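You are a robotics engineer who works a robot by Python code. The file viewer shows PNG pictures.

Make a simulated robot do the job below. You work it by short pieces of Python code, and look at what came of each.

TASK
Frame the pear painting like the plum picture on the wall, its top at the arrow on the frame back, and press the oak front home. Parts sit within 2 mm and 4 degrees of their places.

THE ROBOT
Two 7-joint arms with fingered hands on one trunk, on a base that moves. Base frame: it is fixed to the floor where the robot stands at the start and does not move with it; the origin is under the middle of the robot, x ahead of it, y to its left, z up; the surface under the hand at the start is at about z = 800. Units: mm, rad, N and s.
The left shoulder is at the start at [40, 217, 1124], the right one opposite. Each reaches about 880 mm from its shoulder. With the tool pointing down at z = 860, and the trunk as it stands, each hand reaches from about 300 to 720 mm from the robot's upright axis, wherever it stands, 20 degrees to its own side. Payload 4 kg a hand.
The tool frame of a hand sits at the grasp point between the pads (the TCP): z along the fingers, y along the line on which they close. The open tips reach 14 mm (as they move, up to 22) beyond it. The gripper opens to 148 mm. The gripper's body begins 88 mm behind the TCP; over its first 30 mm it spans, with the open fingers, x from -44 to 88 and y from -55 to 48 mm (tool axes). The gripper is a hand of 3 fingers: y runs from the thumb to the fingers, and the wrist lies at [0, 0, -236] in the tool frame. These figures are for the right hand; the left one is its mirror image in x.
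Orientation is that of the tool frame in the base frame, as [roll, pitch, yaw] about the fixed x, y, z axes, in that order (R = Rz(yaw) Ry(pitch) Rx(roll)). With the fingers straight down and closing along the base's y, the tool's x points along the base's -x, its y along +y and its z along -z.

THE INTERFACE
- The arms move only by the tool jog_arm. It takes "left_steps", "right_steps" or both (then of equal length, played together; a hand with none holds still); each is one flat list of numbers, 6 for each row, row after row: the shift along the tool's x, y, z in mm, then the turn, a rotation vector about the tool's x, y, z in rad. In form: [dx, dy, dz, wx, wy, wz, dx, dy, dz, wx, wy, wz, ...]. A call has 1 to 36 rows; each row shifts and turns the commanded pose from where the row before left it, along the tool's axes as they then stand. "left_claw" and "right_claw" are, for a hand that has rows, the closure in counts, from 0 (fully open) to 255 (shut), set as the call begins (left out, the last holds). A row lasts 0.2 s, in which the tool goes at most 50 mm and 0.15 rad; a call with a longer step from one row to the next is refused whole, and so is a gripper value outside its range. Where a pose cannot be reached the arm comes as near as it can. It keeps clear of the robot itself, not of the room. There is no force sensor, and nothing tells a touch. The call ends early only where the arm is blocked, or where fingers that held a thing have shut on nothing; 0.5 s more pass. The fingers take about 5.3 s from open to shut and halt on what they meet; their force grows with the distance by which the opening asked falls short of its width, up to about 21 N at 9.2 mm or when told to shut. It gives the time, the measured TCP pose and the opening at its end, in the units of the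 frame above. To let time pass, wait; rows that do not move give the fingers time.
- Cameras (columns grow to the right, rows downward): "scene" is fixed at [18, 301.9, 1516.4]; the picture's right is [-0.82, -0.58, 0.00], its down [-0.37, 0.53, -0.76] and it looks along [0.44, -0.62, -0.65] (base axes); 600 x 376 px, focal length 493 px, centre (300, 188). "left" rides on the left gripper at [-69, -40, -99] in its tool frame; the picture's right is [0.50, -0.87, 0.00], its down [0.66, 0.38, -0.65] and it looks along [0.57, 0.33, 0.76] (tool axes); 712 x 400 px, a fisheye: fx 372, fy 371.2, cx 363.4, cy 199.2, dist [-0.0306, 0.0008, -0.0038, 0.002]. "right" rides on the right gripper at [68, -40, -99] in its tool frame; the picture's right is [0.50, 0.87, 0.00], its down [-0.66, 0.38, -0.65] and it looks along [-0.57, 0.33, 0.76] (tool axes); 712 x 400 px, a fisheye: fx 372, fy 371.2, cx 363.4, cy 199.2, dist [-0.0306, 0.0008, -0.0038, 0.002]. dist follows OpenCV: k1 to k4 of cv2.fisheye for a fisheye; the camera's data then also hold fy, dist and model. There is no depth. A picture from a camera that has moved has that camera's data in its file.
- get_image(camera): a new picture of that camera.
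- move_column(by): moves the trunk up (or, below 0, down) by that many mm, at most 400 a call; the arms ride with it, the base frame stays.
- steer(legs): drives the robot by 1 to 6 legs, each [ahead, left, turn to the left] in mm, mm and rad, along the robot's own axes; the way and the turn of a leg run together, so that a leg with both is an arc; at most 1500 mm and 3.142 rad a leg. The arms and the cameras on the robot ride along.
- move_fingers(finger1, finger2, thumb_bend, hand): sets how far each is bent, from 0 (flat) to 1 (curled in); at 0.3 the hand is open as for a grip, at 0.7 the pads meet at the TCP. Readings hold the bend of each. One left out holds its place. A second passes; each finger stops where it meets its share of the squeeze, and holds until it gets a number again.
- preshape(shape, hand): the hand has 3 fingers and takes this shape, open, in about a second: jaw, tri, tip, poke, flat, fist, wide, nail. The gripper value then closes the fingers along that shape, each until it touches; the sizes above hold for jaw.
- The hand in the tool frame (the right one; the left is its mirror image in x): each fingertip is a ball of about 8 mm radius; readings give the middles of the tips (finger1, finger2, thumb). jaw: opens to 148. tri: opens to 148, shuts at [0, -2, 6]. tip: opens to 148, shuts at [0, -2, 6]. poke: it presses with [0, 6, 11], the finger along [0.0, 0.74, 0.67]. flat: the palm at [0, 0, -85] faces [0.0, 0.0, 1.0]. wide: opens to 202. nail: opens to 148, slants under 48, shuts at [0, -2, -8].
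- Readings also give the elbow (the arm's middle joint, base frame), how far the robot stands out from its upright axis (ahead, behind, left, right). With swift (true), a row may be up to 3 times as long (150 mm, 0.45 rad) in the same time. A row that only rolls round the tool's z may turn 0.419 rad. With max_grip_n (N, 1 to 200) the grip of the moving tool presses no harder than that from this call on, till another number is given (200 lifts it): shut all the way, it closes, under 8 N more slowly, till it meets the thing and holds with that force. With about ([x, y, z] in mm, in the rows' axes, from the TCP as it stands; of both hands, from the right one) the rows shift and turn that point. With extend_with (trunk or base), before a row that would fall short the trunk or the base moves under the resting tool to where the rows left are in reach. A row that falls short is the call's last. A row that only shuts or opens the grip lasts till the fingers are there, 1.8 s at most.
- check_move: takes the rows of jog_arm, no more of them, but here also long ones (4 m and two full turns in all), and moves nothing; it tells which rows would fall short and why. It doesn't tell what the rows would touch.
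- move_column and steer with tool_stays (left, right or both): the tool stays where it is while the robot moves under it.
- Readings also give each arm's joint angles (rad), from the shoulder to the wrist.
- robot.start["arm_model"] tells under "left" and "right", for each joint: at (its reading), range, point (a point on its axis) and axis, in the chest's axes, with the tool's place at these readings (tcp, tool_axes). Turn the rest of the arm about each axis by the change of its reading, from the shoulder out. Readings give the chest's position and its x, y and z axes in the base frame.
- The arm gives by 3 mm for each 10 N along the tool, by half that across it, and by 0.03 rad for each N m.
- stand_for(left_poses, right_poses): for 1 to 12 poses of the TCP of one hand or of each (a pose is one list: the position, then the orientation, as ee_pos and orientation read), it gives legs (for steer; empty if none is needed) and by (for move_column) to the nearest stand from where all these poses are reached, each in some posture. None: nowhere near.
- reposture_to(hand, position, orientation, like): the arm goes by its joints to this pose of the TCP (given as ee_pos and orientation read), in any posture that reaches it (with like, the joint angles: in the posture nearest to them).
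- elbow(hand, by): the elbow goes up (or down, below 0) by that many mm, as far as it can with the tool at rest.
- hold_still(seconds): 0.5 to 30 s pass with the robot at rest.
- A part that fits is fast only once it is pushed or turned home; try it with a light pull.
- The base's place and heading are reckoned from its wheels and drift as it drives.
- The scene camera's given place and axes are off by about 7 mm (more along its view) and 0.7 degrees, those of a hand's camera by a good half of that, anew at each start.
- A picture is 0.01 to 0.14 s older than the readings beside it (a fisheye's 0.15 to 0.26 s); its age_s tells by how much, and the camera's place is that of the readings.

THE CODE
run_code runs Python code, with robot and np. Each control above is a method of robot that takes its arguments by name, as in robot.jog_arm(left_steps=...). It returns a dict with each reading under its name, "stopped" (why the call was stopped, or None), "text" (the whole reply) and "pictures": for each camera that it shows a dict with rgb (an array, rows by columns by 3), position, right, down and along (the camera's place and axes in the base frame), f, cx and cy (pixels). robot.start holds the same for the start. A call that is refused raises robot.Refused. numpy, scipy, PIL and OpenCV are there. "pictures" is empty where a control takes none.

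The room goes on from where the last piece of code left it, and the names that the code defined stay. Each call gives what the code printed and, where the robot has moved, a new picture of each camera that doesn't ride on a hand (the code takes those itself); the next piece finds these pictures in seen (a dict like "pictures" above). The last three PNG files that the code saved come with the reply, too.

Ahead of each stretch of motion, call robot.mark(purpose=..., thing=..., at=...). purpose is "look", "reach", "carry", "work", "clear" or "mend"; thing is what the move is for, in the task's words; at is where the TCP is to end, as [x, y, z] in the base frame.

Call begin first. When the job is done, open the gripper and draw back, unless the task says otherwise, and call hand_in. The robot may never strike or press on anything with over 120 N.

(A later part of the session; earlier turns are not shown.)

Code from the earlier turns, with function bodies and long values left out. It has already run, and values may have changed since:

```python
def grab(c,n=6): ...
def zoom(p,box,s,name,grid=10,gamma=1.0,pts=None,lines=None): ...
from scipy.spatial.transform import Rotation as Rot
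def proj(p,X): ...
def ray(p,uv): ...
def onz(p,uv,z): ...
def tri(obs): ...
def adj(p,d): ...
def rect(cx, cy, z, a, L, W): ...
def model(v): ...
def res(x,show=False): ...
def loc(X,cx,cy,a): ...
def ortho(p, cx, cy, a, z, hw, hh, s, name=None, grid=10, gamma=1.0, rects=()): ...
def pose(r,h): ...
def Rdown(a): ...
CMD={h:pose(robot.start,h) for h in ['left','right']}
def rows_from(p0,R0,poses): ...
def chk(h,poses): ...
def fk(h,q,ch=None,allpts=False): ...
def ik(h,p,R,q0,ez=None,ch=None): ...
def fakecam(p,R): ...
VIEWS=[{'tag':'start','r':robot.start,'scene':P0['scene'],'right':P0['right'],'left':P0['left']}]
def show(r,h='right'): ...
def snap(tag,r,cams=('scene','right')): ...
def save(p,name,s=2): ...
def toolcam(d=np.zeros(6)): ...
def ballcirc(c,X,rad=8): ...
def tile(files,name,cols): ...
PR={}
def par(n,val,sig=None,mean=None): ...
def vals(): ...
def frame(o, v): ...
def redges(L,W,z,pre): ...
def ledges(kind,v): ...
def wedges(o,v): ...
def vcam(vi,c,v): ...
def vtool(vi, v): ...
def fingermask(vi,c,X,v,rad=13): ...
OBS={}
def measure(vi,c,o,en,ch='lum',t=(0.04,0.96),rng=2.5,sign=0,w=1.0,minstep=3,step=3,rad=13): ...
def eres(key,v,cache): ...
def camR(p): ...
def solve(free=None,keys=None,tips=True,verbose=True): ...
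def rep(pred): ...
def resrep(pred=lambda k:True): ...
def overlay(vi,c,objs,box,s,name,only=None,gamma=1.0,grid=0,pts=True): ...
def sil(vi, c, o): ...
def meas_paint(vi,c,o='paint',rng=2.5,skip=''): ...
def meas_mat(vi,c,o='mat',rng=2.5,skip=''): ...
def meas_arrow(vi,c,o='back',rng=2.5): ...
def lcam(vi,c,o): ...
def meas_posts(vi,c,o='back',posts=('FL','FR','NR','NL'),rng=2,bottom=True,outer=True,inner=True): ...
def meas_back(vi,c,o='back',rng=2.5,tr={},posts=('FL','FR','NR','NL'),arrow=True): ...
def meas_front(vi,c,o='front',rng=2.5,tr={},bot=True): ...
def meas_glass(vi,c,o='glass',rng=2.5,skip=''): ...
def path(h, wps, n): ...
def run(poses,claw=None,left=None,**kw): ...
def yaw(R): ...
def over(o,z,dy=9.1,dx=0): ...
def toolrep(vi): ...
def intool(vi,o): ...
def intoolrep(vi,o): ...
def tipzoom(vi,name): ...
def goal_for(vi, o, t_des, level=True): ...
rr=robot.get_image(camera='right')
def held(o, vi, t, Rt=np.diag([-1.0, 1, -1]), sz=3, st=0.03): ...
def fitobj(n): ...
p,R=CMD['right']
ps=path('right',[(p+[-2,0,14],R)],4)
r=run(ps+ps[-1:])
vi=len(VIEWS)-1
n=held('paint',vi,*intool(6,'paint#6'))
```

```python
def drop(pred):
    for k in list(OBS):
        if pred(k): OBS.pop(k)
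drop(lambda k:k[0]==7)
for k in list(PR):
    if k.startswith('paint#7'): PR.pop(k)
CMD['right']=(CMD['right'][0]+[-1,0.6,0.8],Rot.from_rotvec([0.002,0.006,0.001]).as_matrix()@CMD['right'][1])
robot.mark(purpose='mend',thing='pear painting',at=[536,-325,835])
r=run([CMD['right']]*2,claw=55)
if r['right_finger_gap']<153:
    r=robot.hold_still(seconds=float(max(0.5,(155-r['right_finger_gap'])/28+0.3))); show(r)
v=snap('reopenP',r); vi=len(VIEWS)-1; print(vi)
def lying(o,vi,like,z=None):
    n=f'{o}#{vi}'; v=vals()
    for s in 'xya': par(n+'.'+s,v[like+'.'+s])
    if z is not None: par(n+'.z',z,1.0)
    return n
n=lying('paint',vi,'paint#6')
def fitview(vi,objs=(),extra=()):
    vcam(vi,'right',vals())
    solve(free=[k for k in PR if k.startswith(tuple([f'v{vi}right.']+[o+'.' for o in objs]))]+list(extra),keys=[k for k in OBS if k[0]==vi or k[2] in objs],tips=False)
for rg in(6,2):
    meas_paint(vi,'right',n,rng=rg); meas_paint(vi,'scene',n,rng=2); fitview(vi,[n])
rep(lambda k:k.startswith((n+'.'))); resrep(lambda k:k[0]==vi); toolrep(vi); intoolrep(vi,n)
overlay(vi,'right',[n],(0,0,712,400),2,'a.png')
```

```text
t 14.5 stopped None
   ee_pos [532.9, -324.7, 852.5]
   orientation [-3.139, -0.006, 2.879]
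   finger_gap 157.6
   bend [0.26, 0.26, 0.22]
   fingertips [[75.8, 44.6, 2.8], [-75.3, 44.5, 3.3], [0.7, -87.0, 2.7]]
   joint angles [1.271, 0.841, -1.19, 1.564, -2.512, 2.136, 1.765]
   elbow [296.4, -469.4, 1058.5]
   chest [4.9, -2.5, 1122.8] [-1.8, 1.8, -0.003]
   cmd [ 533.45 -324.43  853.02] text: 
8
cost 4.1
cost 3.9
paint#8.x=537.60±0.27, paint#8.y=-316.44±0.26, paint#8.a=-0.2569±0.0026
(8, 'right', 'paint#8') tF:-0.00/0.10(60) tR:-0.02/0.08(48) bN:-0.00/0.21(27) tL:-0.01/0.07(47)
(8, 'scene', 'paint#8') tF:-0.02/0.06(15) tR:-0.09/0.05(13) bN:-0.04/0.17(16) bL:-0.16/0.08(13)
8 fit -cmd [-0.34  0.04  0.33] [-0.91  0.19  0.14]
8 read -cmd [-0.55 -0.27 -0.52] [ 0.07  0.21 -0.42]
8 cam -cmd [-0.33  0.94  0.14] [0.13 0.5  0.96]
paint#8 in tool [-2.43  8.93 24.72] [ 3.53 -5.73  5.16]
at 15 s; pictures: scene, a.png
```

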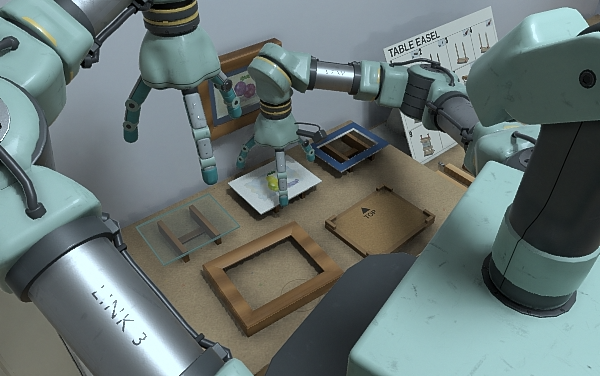

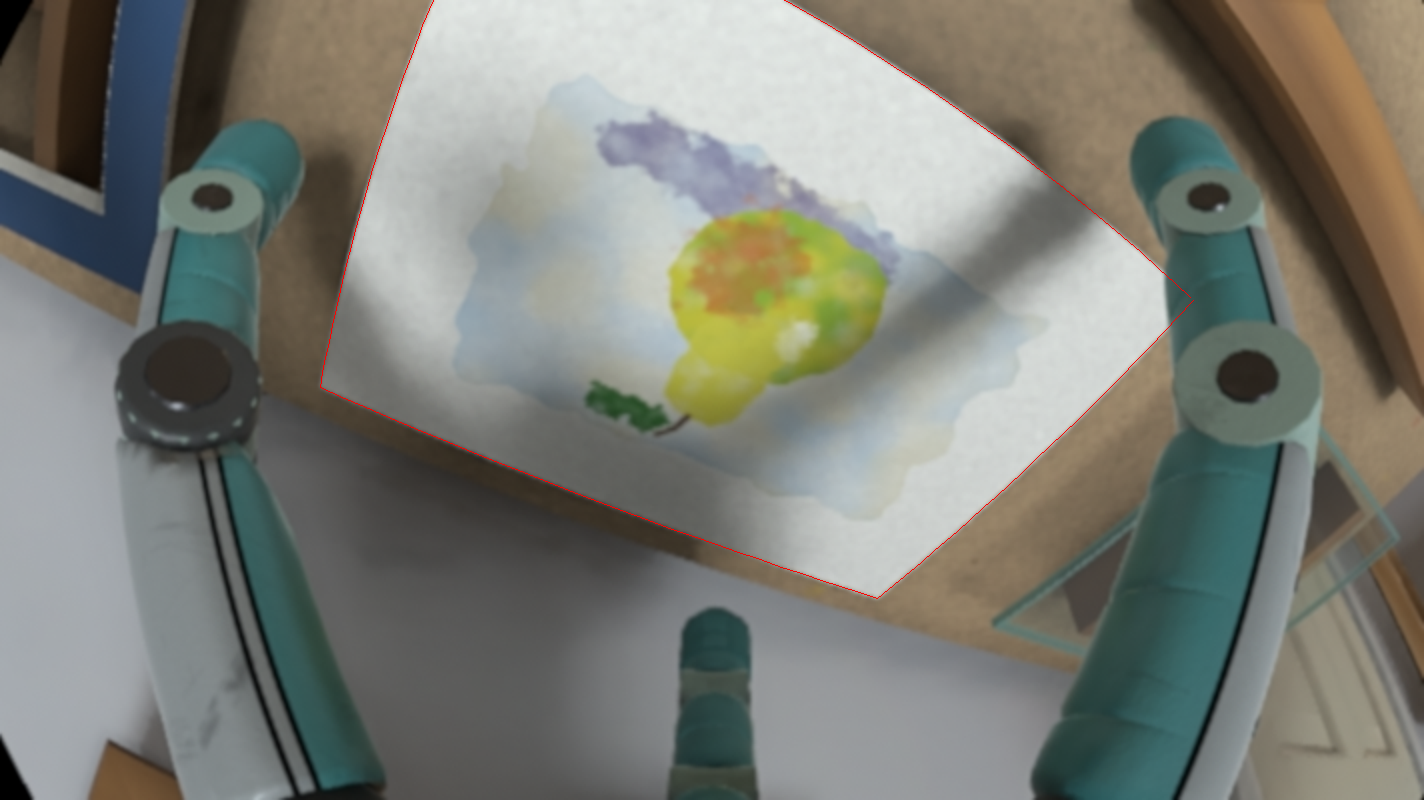

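```python
g=goal_for(8,'paint#8',[0,9.3,6.5]); print(g[0],yaw(g[1]))
ps=path('right',[g],4); r=run(ps+ps[-1:])
v=snap('downP',r); vi=len(VIEWS)-1
for rg in(6,2): meas_paint(vi,'right','paint#8',rng=rg); fitview(vi)
resrep(lambda k:k[0]==vi); toolrep(vi); intoolrep(vi,'paint#8')
t,_=intool(vi,'paint#8')
if abs(t[0])<2 and abs(t[1]-9.1)<2.5 and abs(t[2]-6.6)<1.1:
    r=run([CMD['right']]*2,claw=255,max_grip_n=5)
    v=snap('gripP',r); vi=len(VIEWS)-1
    n=held('paint',vi,np.array([0,9,7.]))
    for rg in(7,2): meas_paint(vi,'right',n,rng=rg); fitobj(n)
    intoolrep(vi,n)
    overlay(vi,'right',[n],(0,0,712,400),2,'a.png')
    tipzoom(vi,'b.png')
```

```text
[ 535.58 -325.48  834.76] -0.25698899755668797
t 16.0 stopped None
   ee_pos [536.0, -324.7, 835.2]
   orientation [-3.14, 0.0, 2.888]
   finger_gap 157.6
   bend [0.26, 0.26, 0.21]
   fingertips [[75.8, 44.6, 2.8], [-75.3, 44.5, 3.3], [0.7, -87.0, 2.7]]
   joint angles [1.23, 0.834, -1.182, 1.552, -2.519, 2.091, 1.772]
   elbow [292.9, -467.2, 1045.5]
   chest [4.9, -2.4, 1122.8] [-1.8, 1.8, -0.003]
   cmd [ 535.58 -325.48  834.76] text: 
cost 16.1
cost 11.8
(9, 'right', 'paint#8') tF:-0.05/0.09(54) bN:-0.05/0.13(22) tL:0.03/0.16(38) tR:-0.04/0.12(36)
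9 fit -cmd [-0.26  0.06  0.87] [-4.25  0.44  2.07]
9 read -cmd [0.42 0.78 0.44] [-2.46  0.59  3.41]
9 cam -cmd [ 1.2   2.25 -0.2 ] [-0.24  0.85  2.42]
paint#8 in tool [0.06 9.28 7.01] [ 3.29  0.6  -1.93]
t 17.4 stopped None
   ee_pos [535.9, -325.7, 835.0]
   orientation [-3.14, 0.0, 2.888]
   finger_gap 138.1
   bend [0.33, 0.33, 0.32]
   fingertips [[65.9, 37.2, 6.4], [-65.3, 36.6, 5.9], [-0.7, -77.4, 6.6]]
   joint angles [1.232, 0.836, -1.182, 1.552, -2.517, 2.093, 1.77]
   elbow [291.4, -469.0, 1047.9]
   chest [4.8, -2.4, 1122.8] [-1.8, 1.8, -0.003]
   cmd [ 535.58 -325.48  834.76] text: 
cost 0.4
cost 0.4
paint#10 in tool [-0.71 10.43  6.54] [ 0.88 -0.89 -0.39]
at 17 s; pictures: scene, a.png, b.png
```

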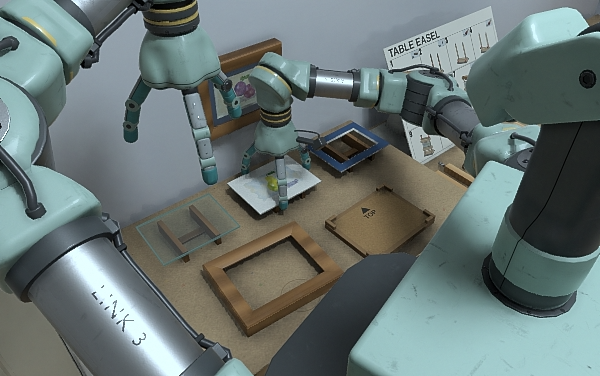

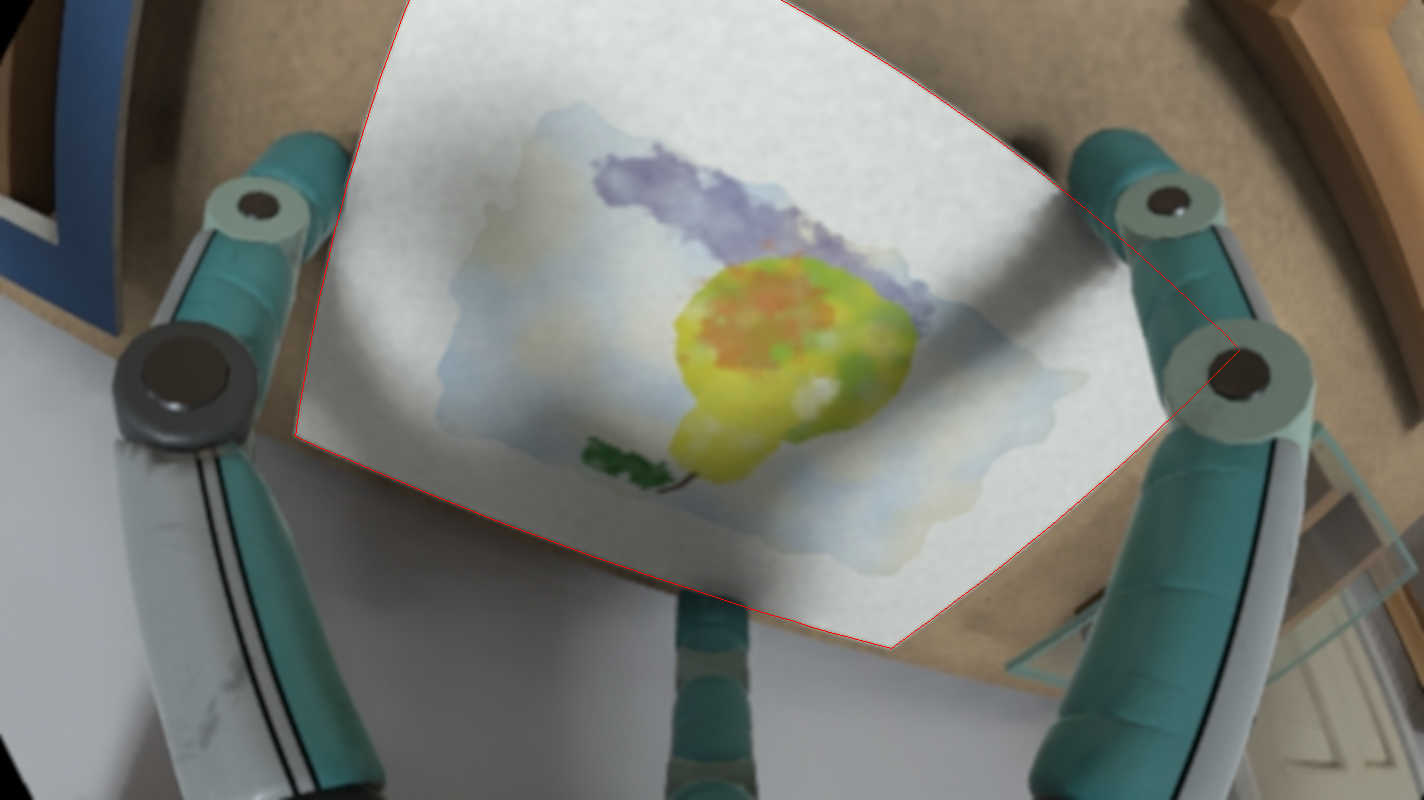

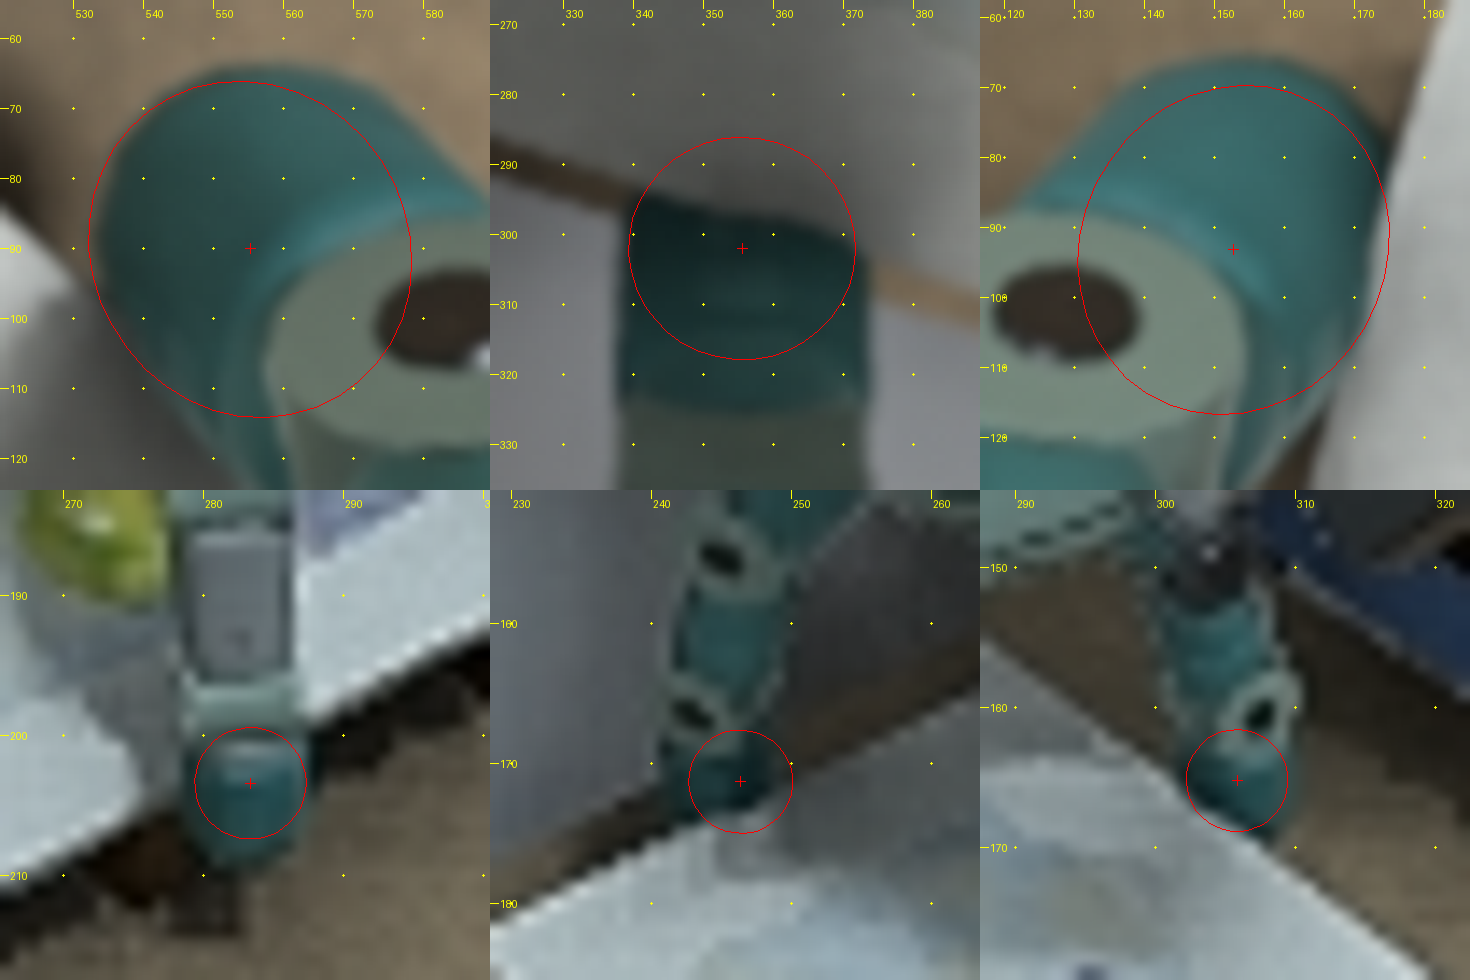

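```python
robot.mark(purpose='carry',thing='pear painting',at=over('back',828)[0].round(1).tolist())
p,R=CMD['right']
ps=path('right',[(p+[-1,0,12],R)],4); r=run(ps+ps[-1:])
if r['stopped']:
    r=run([CMD['right']],claw=55)
v=snap('liftP',r); vi=len(VIEWS)-1
n=held('paint',vi,*intool(10,'paint#10'))
meas_paint(vi,'right',n,rng=6); fitobj(n); meas_paint(vi,'right',n,rng=2); fitobj(n)
rep(lambda k:k.startswith((n+'.'))); resrep(lambda k:k[0]==vi); toolrep(vi); intoolrep(vi,n)
overlay(vi,'right',[n],(0,0,712,400),2,'a.png')
overlay(vi,'scene',[n],(210,120,350,240),8,'b.png',only=lambda e:e[0]=='t')
```

```text
t 18.6 stopped None
   ee_pos [534.8, -324.7, 845.8]
   orientation [-3.14, 0.0, 2.888]
   finger_gap 137.4
   bend [0.33, 0.33, 0.32]
   fingertips [[65.9, 37.2, 6.4], [-65.3, 36.6, 5.9], [-0.1, -75.8, 7.2]]
   joint angles [1.255, 0.843, -1.187, 1.566, -2.513, 2.115, 1.766]
   elbow [292.9, -469.5, 1052.0]
   chest [4.9, -2.5, 1122.8] [-1.8, 1.8, -0.003]
   cmd [ 534.58 -325.48  846.76] text: 
cost 0.8
cost 0.8
paint#11.x=537.20±0.06, paint#11.y=-313.93±0.15, paint#11.z=838.52±0.28, paint#11.rx=0.0063±0.0028, paint#11.ry=-0.0032±0.0045, paint#11.a=-0.2556±0.0030
(11, 'right', 'paint#11') tF:0.03/0.16(39) tR:0.00/0.06(12) bN:0.01/0.10(17) tL:0.00/0.08(30)
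11 fit -cmd [-0.89  1.49 -1.25] [-1.76 -0.21  2.36]
11 read -cmd [ 0.22  0.78 -0.96] [-2.46  0.59  3.41]
11 cam -cmd [-0.89  1.49 -1.25] [-1.76 -0.21  2.36]
paint#11 in tool [-0.86 10.63  6.99] [ 7.02 -2.57 -1.  ]
at 19 s; pictures: scene, a.png, b.png
```

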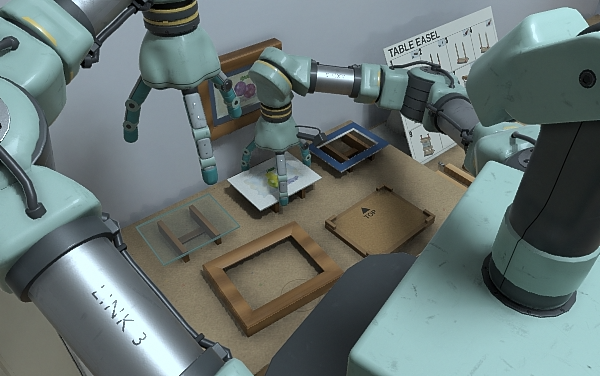

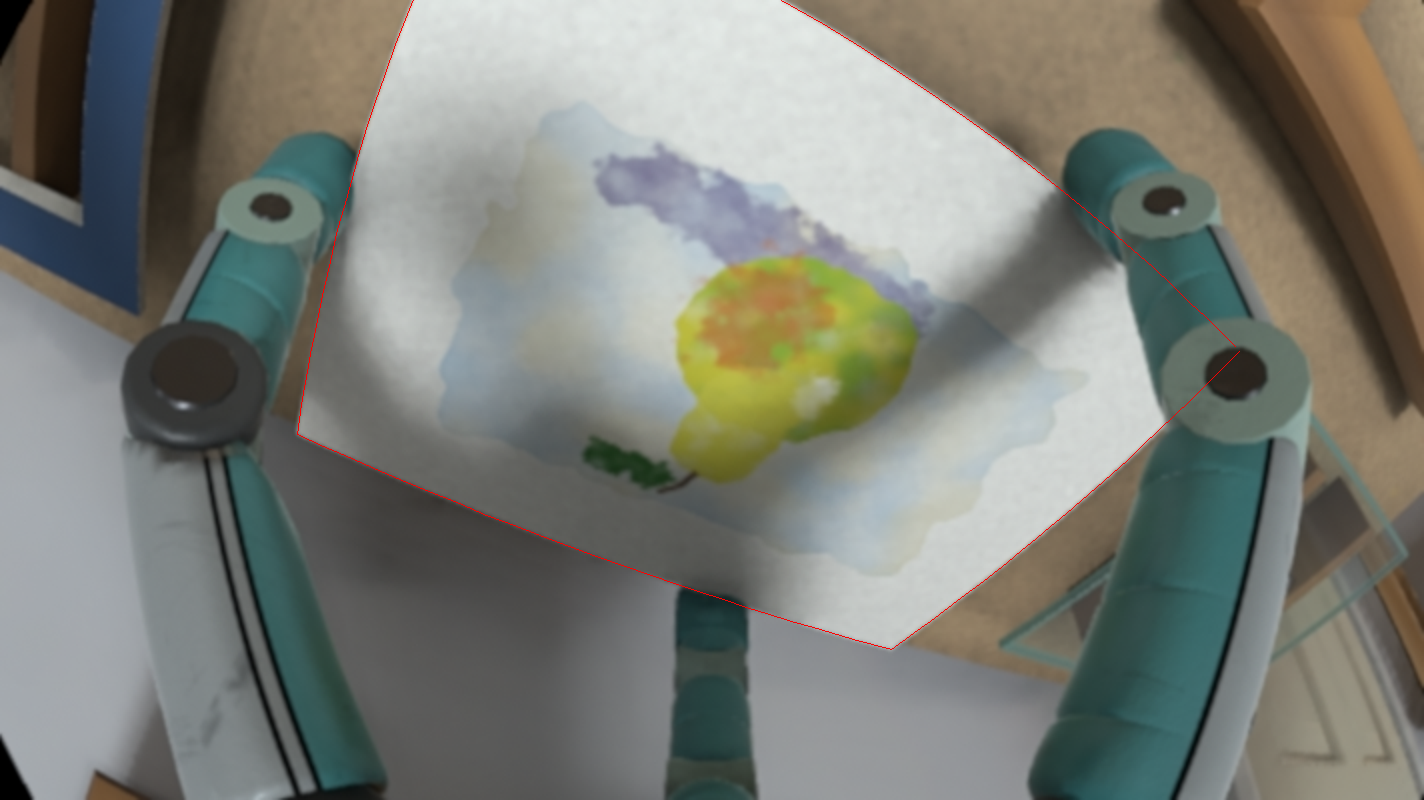

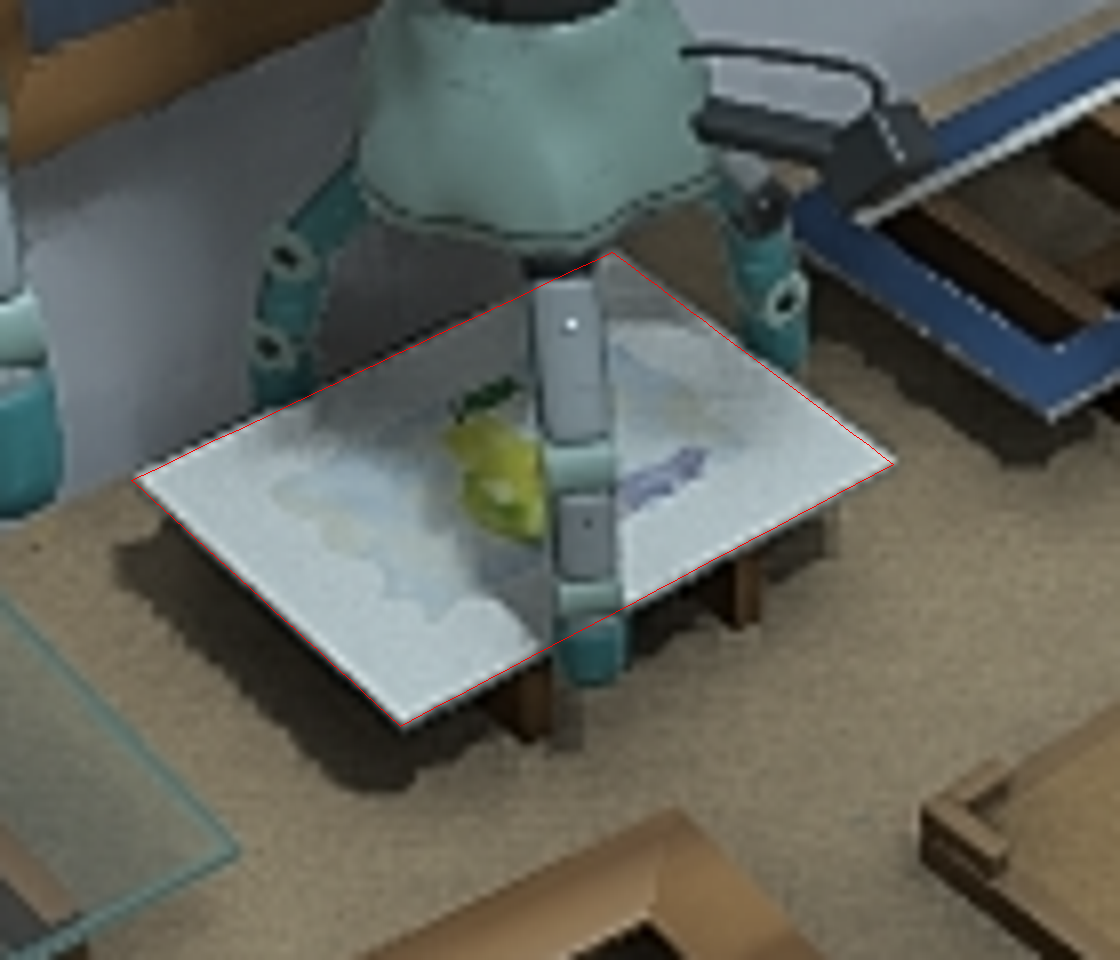

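```python
def place_pose(vi,n,z,dst='back',off=(0,0)):
    # true tool pose that puts held part n level over dst with its underside at z
    v=vals(); t,Rt=intool(vi,n); Ro=Rot.from_euler('z',v[dst+'.a']).as_matrix()
    R=Ro@Rt.T; return np.array([v[dst+'.x'],v[dst+'.y'],z])+Ro@[off[0],off[1],0]-R@t,R
v=vals(); ZP=v['zt']+v['hb']+v['hp']; print(ZP)
pt,Rt=place_pose(11,'paint#11',ZP+4); Rt=Rot.from_rotvec([0.002,0,-0.002]).as_matrix()@Rt; pt=pt+[0,-0.7,0]
p,R=CMD['right']; print(pt,yaw(Rt))
ps=path('right',[(p+[-12,-1,11],R),((p+pt)/2*[1,1,0]+[0,0,866],Rdown(-0.236)),(pt+[10,2,14],Rt),(pt,Rt)],13)
r=run(ps+ps[-1:])
if r['stopped']: r=run([CMD['right']],claw=55)
v=snap('hoverB',r); vi=len(VIEWS)-1
n=held('paint',vi,*intool(11,'paint#11'))
meas_paint(vi,'right',n,rng=6); fitobj(n); meas_paint(vi,'right',n,rng=2); fitobj(n)
rep(lambda k:k.startswith((n+'.','back.'))); resrep(lambda k:k[0]==vi); toolrep(vi); intoolrep(vi,n)
overlay(vi,'right',['back'],(0,0,712,400),2,'a.png',only=lambda e:e[2:3] in('o','i'))
overlay(vi,'scene',[n],(310,160,450,270),9,'b.png',only=lambda e:e[0]=='t')
```

```text
821.226604881708
[ 303.91 -371.95  832.29] -0.21835078552760076
t 22.2 stopped None
   ee_pos [304.7, -371.9, 830.9]
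   orientation [-3.135, -0.004, 2.924]
   finger_gap 136.7
   bend [0.33, 0.34, 0.33]
   fingertips [[65.9, 37.2, 6.4], [-65.8, 35.6, 6.0], [0.7, -76.8, 6.3]]
   joint angles [0.876, 1.417, -1.033, 2.372, -2.347, 1.874, 2.122]
   elbow [114.4, -578.0, 1084.9]
   chest [2.9, -2.6, 1124.3] [-1.8, 1.8, -0.003]
   cmd [ 303.91 -371.95  832.29] text: 
cost 0.5
cost 0.5
back.x=307.00±0.59, back.y=-361.10±0.49, back.a=-0.2174±0.0021, paint#12.x=306.61±0.06, paint#12.y=-362.87±0.14, paint#12.z=824.40±0.25, paint#12.rx=-0.0037±0.0027, paint#12.ry=0.0032±0.0040, paint#12.a=-0.2217±0.0028
(12, 'right', 'paint#12') tF:0.02/0.11(45) tR:0.00/0.06(11) bN:-0.01/0.09(18) tL:-0.01/0.06(32)
12 fit -cmd [-0.14 -0.73 -1.1 ] [-1.97  3.6   0.01]
12 read -cmd [ 0.79  0.05 -1.39] [-1.27  1.3   0.81]
12 cam -cmd [-0.14 -0.73 -1.1 ] [-1.97  3.6   0.01]
paint#12 in tool [-0.69 10.25  6.7 ] [ 4.11 -2.84 -3.28]
at 22 s; pictures: scene, a.png, b.png
```

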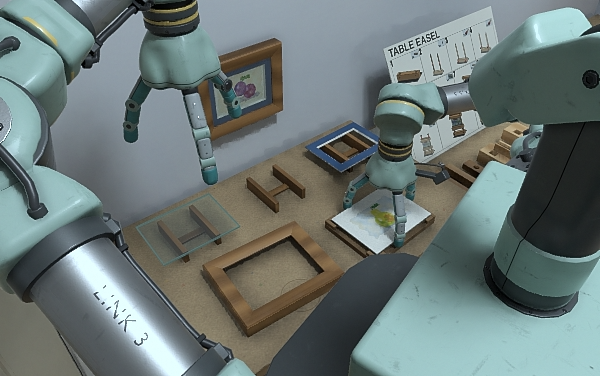

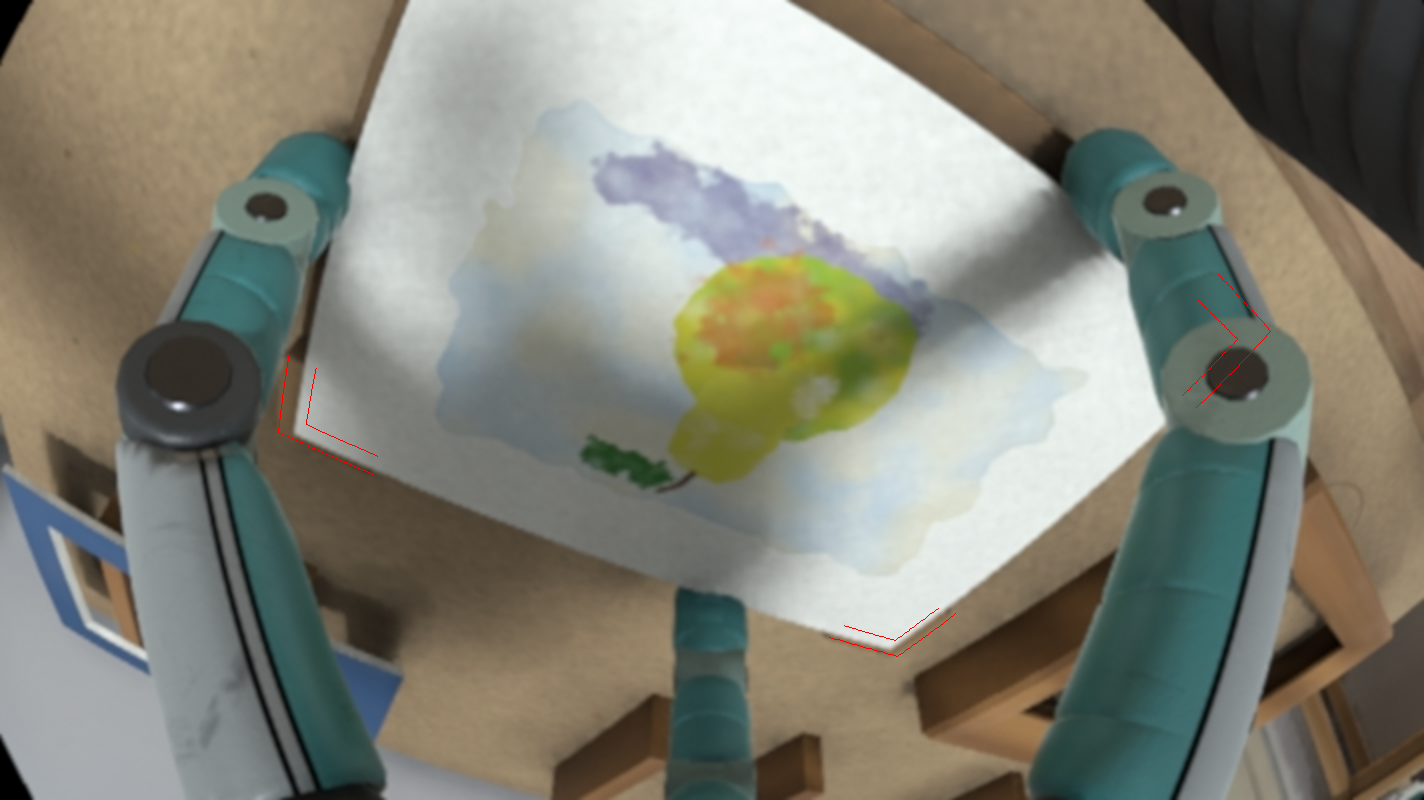

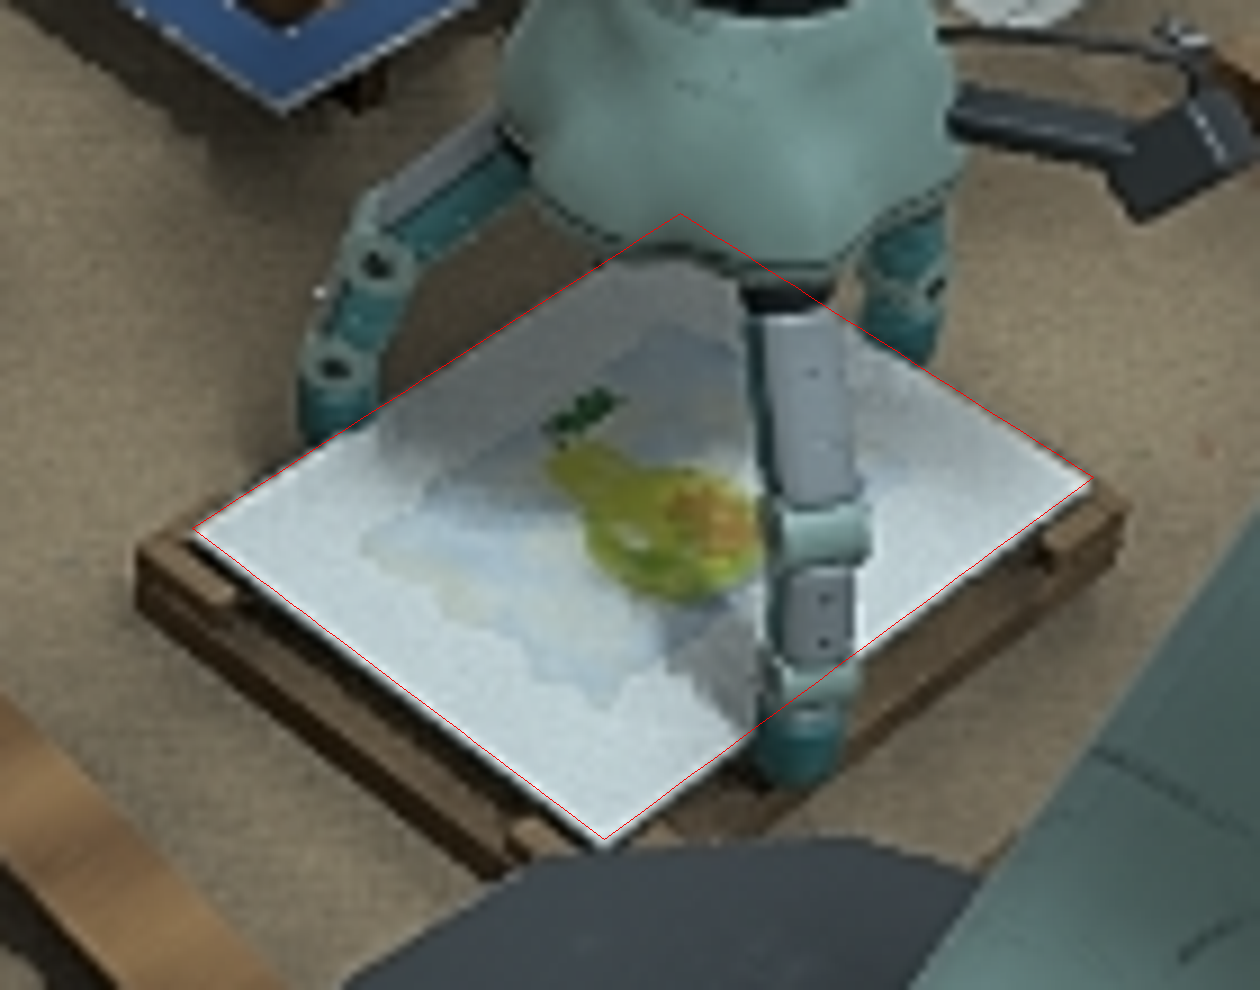

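```python
vi=12; n='paint#12'
for k in PR:
    if k.startswith('v') and 'right.' in k and k[-1] in '012' and not k.startswith('v3'): PR[k][2]=0.7
def meas_atback(vi,rg=3,mat=True,front=True):
    measure(vi,'right','back','tN','red',t=(0.2,0.8),rng=rg+1,sign=1,w=0.8)
    measure(vi,'right','back','tR','red',t=(0.25,0.85),rng=rg,sign=1,w=0.6,rad=10)
    measure(vi,'right','back','FRos','red',t=(0.2,0.8),rng=rg,sign=-1,w=0.5,step=2,rad=8)
    if front:
        measure(vi,'right','front','bR','lum',t=(0.08,0.9),rng=rg,sign=-1,w=0.6,minstep=12)
        measure(vi,'right','front','wR','red',t=(0.08,0.9),rng=rg,sign=-1,w=0.5)
    if mat:
        measure(vi,'right','mat','tR','blue',rng=rg,sign=1,minstep=8,w=0.5); measure(vi,'right','mat','tL','blue',rng=rg,sign=1,minstep=8,w=0.5)
meas_atback(vi); meas_paint(vi,'scene',n,rng=2); fitview(vi,[n])
def rel(n,dst='back'):
    v=vals(); p,R=frame(n,v); pb,Rb=frame(dst,v); print(n,'rel',dst,Rb.T@(p-pb),'z',round(p[2],2),1000*Rot.from_matrix(Rb.T@R).as_rotvec(),'post top',round(v['hb']+v['hp'],2),'board',round(v['hb'],2))
rel(n); resrep(lambda k:k[0]==vi)
solve(); rel(n); resrep(lambda k:k[0]==vi); toolrep(vi); intoolrep(vi,n)
rep(lambda k:'#' not in k and not k.startswith(('v','left')))
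overlay(vi,'right',['back','front','mat',n],(0,0,712,400),2,'a.png')
zoom(VIEWS[vi]['right'],(120,150,220,260),6,'/tmp/t/1.bmp',grid=0,gamma=0.7); zoom(VIEWS[vi]['right'],(395,260,495,370),6,'/tmp/t/2.bmp',grid=0,gamma=0.7)
overlay(vi,'right',['back'],(120,150,220,260),6,'/tmp/t/3.bmp',gamma=0.7,only=lambda e:e[2:3]=='o'); overlay(vi,'right',['back'],(395,260,495,370),6,'/tmp/t/4.bmp',gamma=0.7,only=lambda e:e[2:3]=='o')
tile([f'/tmp/t/{i}.bmp' for i in(1,2,3,4)],'b.png',2)
```

```text
cost 4.1
paint#12 rel back [-0.38 -1.03 24.67] z 824.46 [ 0.58  0.19 -2.13] post top 21.43 board 13.03
(12, 'right', 'paint#12') tF:0.05/0.13(45) tR:-0.02/0.07(11) bN:-0.01/0.06(18) tL:-0.03/0.13(32)
(12, 'right', 'back') tN:-0.01/0.20(19)
(12, 'right', 'front') bR:0.10/0.06(21)
(12, 'right', 'mat') tR:-0.15/0.05(23) tL:-0.17/0.02(2)
(12, 'scene', 'paint#12') tF:-0.17/0.06(11) tR:-0.16/0.05(6) bN:-0.06/0.05(14) bL:-0.10/0.03(17)
cost 101.8
paint#12 rel back [-0.39 -1.01 24.85] z 824.12 [-0.09  0.41 -2.56] post top 21.56 board 13.14
(12, 'right', 'paint#12') tF:0.04/0.12(45) tR:-0.01/0.07(11) bN:-0.01/0.06(18) tL:-0.01/0.11(32)
(12, 'right', 'back') tN:-0.01/0.19(19)
(12, 'right', 'front') bR:0.07/0.05(21)
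(12, 'right', 'mat') tR:-0.07/0.05(23) tL:-0.12/0.03(2)
(12, 'scene', 'paint#12') tF:-0.11/0.07(11) tR:-0.12/0.04(6) bN:-0.03/0.05(14) bL:-0.05/0.03(17)
12 fit -cmd [-0.31  0.24 -1.19] [-0.09  2.91  0.92]
12 read -cmd [ 0.79  0.05 -1.39] [-1.27  1.3   0.81]
12 cam -cmd [-0.14 -0.73 -1.1 ] [-1.97  3.6   0.01]
paint#12 in tool [-0.66 10.12  6.92] [ 5.7  -5.41 -0.37]
mat.x=484.33±0.62, mat.y=-520.33±0.54, mat.a=-0.2299±0.0026, paint.x=537.44±0.53, paint.y=-316.78±0.54, paint.a=-0.2561±0.0022, glass.x=588.75±0.72, glass.y=-113.60±0.75, glass.a=-0.2830±0.0056, back.x=306.97±0.53, back.y=-361.10±0.47, back.a=-0.2153±0.0020, front.x=396.30±0.62, front.y=-132.22±0.54, front.a=-0.3363±0.0031, zt=799.27±0.80, hs=28.96±0.53, tp=1.41±0.28, tm=1.23±0.33, tg=3.66±0.35, L=160.00±0.29, W=120.02±0.26, mwL=122.43±0.32, mwW=82.38±0.29, hb=13.14±0.43, hp=8.43±0.22, bL=175.68±0.31, bW=135.50±0.27, iL=162.09±0.41, iW=121.81±0.61, pl=24.99±3.00, lL=158.30±0.31, lW=118.28±0.26, au0=52.26±0.43, au1=35.87±0.15, aw=11.42±0.31, fL=201.42±0.92, fW=160.42±0.79, fh=23.35±1.11, fiL=147.42±0.41, fiW=107.65±0.40, fih=20.80±0.48, scene.m0=-3.21±1.47, scene.m1=4.09±1.41, scene.m2=13.08±1.35, scene.m3=-0.0088±0.0014, scene.m4=-0.0102±0.0016, scene.m5=-0.0115±0.0013, scene.bias=0.20±0.10, right.m0=2.44±0.44, right.m1=-2.58±0.52, right.m2=1.63±0.43, right.m3=0.0027±0.0014, right.m4=0.0029±0.0016, right.m5=-0.0015±0.0015, right.bias=0.61±0.13, tipshort=-0.98±0.76
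at 22 s; pictures: a.png, b.png
```

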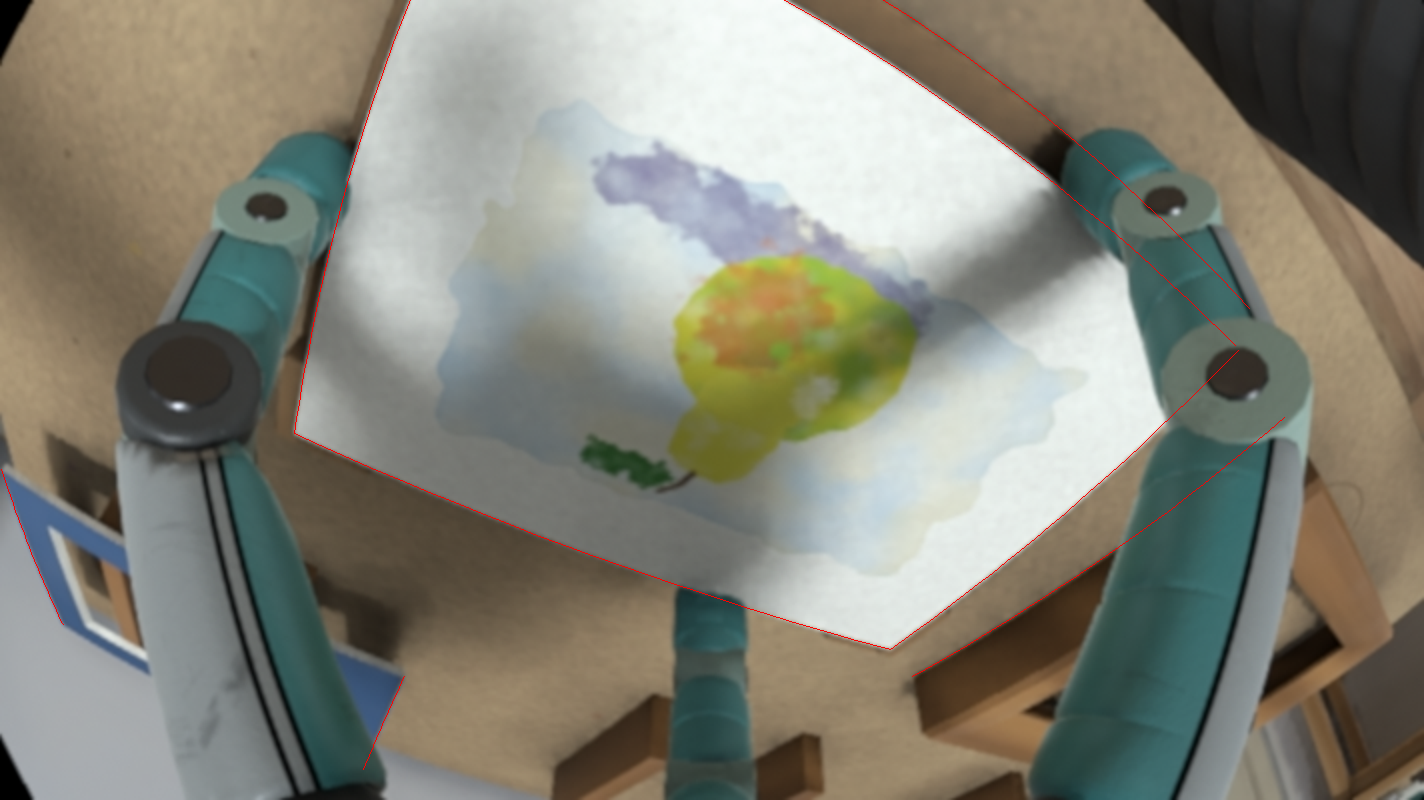

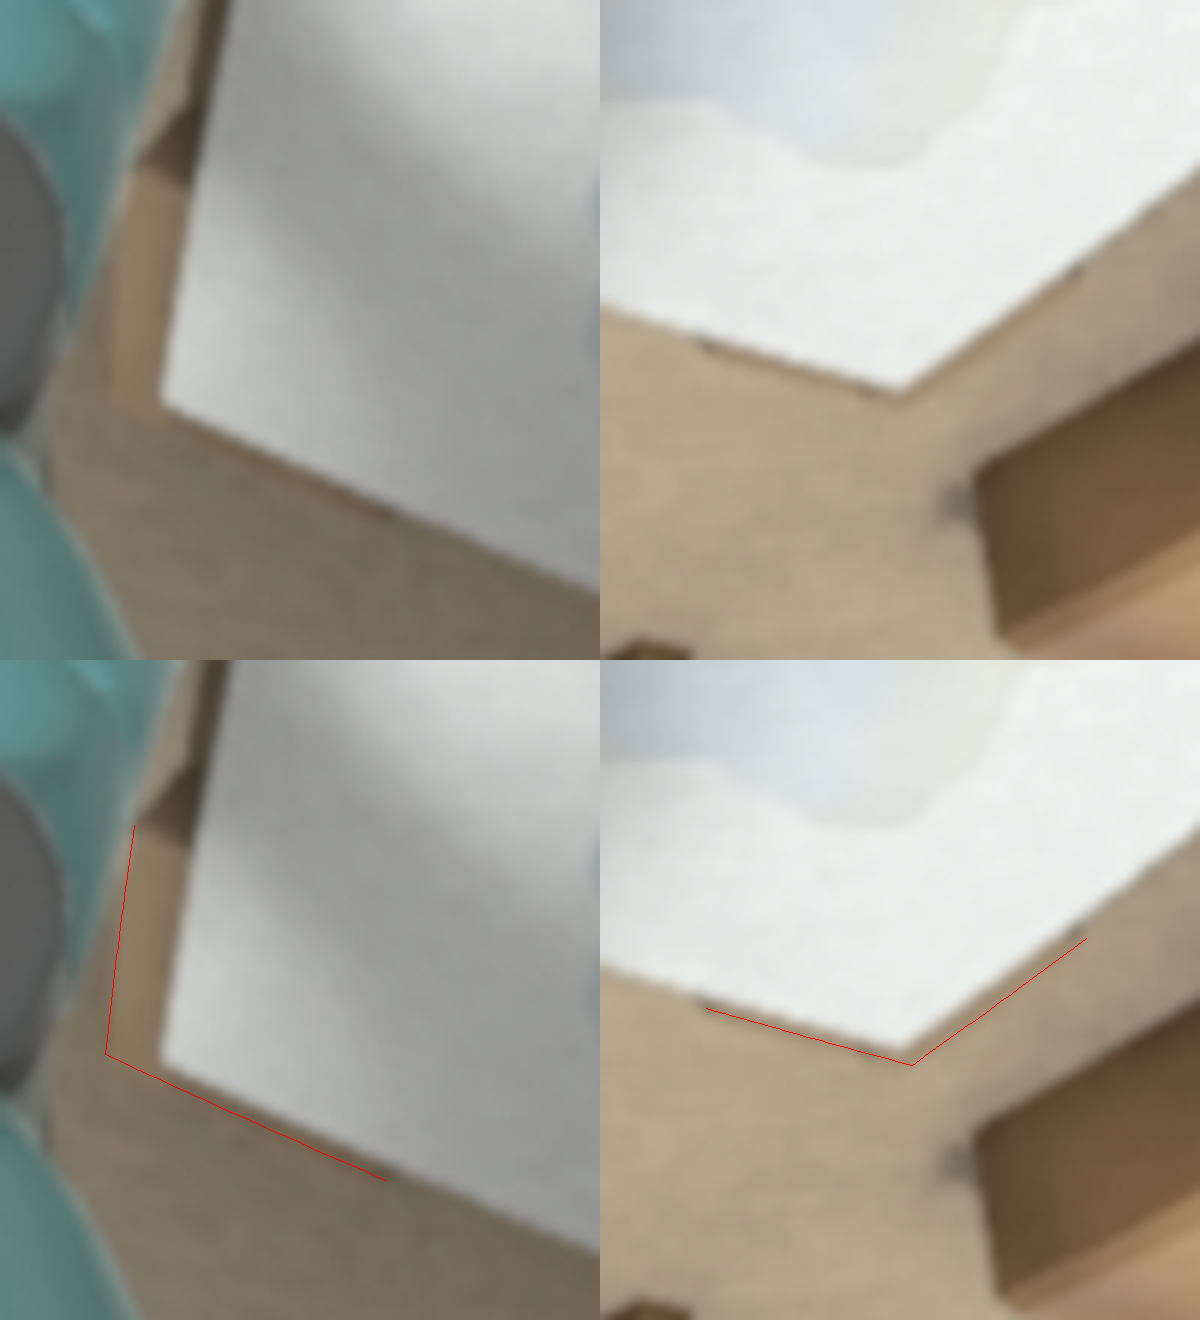

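```python
def corr_pose(vi,n,zrel,dst='back',off=(0,0),tilt=1.0):
    v=vals(); p,R=vtool(vi,v); pc,Rc=VIEWS[vi]['cmd']['right']; po,Ro=frame(n,v); pb,Rb=frame(dst,v)
    w=Rot.from_matrix(Rb@Ro.T).as_rotvec()*[tilt,tilt,1]; dR=Rot.from_rotvec(w).as_matrix()
    goal=pb+Rb@[off[0],off[1],zrel]
    return pc+(goal+dR@(p-po)-p),dR@Rc
def meas_atback(vi,rg=3,mat=True,front=True,b='back'):
    measure(vi,'right',b,'tN','red',t=(0.2,0.8),rng=rg+1,sign=1,w=0.8,minstep=1.5)
    measure(vi,'right',b,'tR','lum',t=(0.25,0.85),rng=rg,sign=-1,w=0.6,rad=9)
    measure(vi,'right',b,'FRos','red',t=(0.3,0.8),rng=rg,sign=-1,w=0.5,step=2,rad=5,minstep=1.5)
    if front:
        measure(vi,'right','front','bR','lum',t=(0.08,0.9),rng=rg,sign=-1,w=0.6,minstep=12)
    if mat:
        measure(vi,'right','mat','tR','blue',rng=rg,sign=1,minstep=8,w=0.5); measure(vi,'right','mat','tL','blue',t=(0.05,0.6),rng=rg,sign=1,minstep=8,w=0.5,rad=7)
def look_place(kind,prev,r,fn,**kw):
    v=snap('place',r); vi=len(VIEWS)-1; pv=int(prev.split('#')[1])
    n=held(kind,vi,*intool(pv,prev))
    fn(vi,'right',n,rng=6); fitobj(n); fn(vi,'right',n,rng=2); fitobj(n)
    for rg in (4,2.5):
        meas_atback(vi,rg,**kw); fn(vi,'scene',n,rng=2); fitview(vi,[n])
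    resrep(lambda k:k[0]==vi); toolrep(vi); intoolrep(vi,n); rel(n,kw.get('b','back')); return vi,n
g=corr_pose(12,'paint#12',22.1); print(g[0]-CMD['right'][0])
ps=path('right',[g],2); r=run(ps+ps[-1:])
vi,n=look_place('paint','paint#12',r,meas_paint)
overlay(vi,'right',['back','front','mat',n],(0,0,712,400),2,'a.png')
```

```text
[ 0.62  0.89 -2.75]
t 23.1 stopped None
   ee_pos [306.3, -372.0, 828.2]
   orientation [-3.137, -0.005, 2.925]
   finger_gap 137.7
   bend [0.33, 0.34, 0.32]
   fingertips [[65.9, 37.2, 6.4], [-66.0, 36.8, 5.6], [0.4, -77.1, 7.5]]
   joint angles [0.873, 1.41, -1.035, 2.368, -2.353, 1.871, 2.124]
   elbow [111.9, -572.5, 1082.2]
   chest [2.9, -2.5, 1124.3] [-1.8, 1.8, -0.003]
   cmd [ 304.53 -371.06  829.54] text: 
cost 0.4
cost 0.4
cost 17.6
cost 11.8
(13, 'right', 'paint#13') tF:0.02/0.11(45) tR:0.00/0.09(10) bN:-0.00/0.06(18) tL:-0.00/0.10(32)
(13, 'right', 'back') tN:-0.06/0.15(18) tR:0.09/0.98(17)
(13, 'right', 'front') bR:0.18/0.05(17)
(13, 'right', 'mat') tR:-0.42/0.05(20) tL:-0.35/0.30(10)
(13, 'scene', 'paint#13') tF:-0.20/0.08(12) tR:-0.17/0.03(6) bN:-0.07/0.08(14) bL:-0.02/0.09(17)
13 fit -cmd [ 0.24  0.09 -0.53] [ 1.73  0.49 -0.65]
13 read -cmd [ 1.77 -0.94 -1.34] [ 0.89  2.27 -0.75]
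13 cam -cmd [ 1.26 -1.91 -1.  ] [-1.56  1.97 -2.89]
paint#13 in tool [-0.7  10.21  7.09] [ 3.57 -0.76  0.71]
paint#13 rel back [ 0.64  0.07 22.6 ] z 821.87 [ 0.18  2.69 -0.5 ] post top 21.56 board 13.14
at 23 s; pictures: scene, a.png
```

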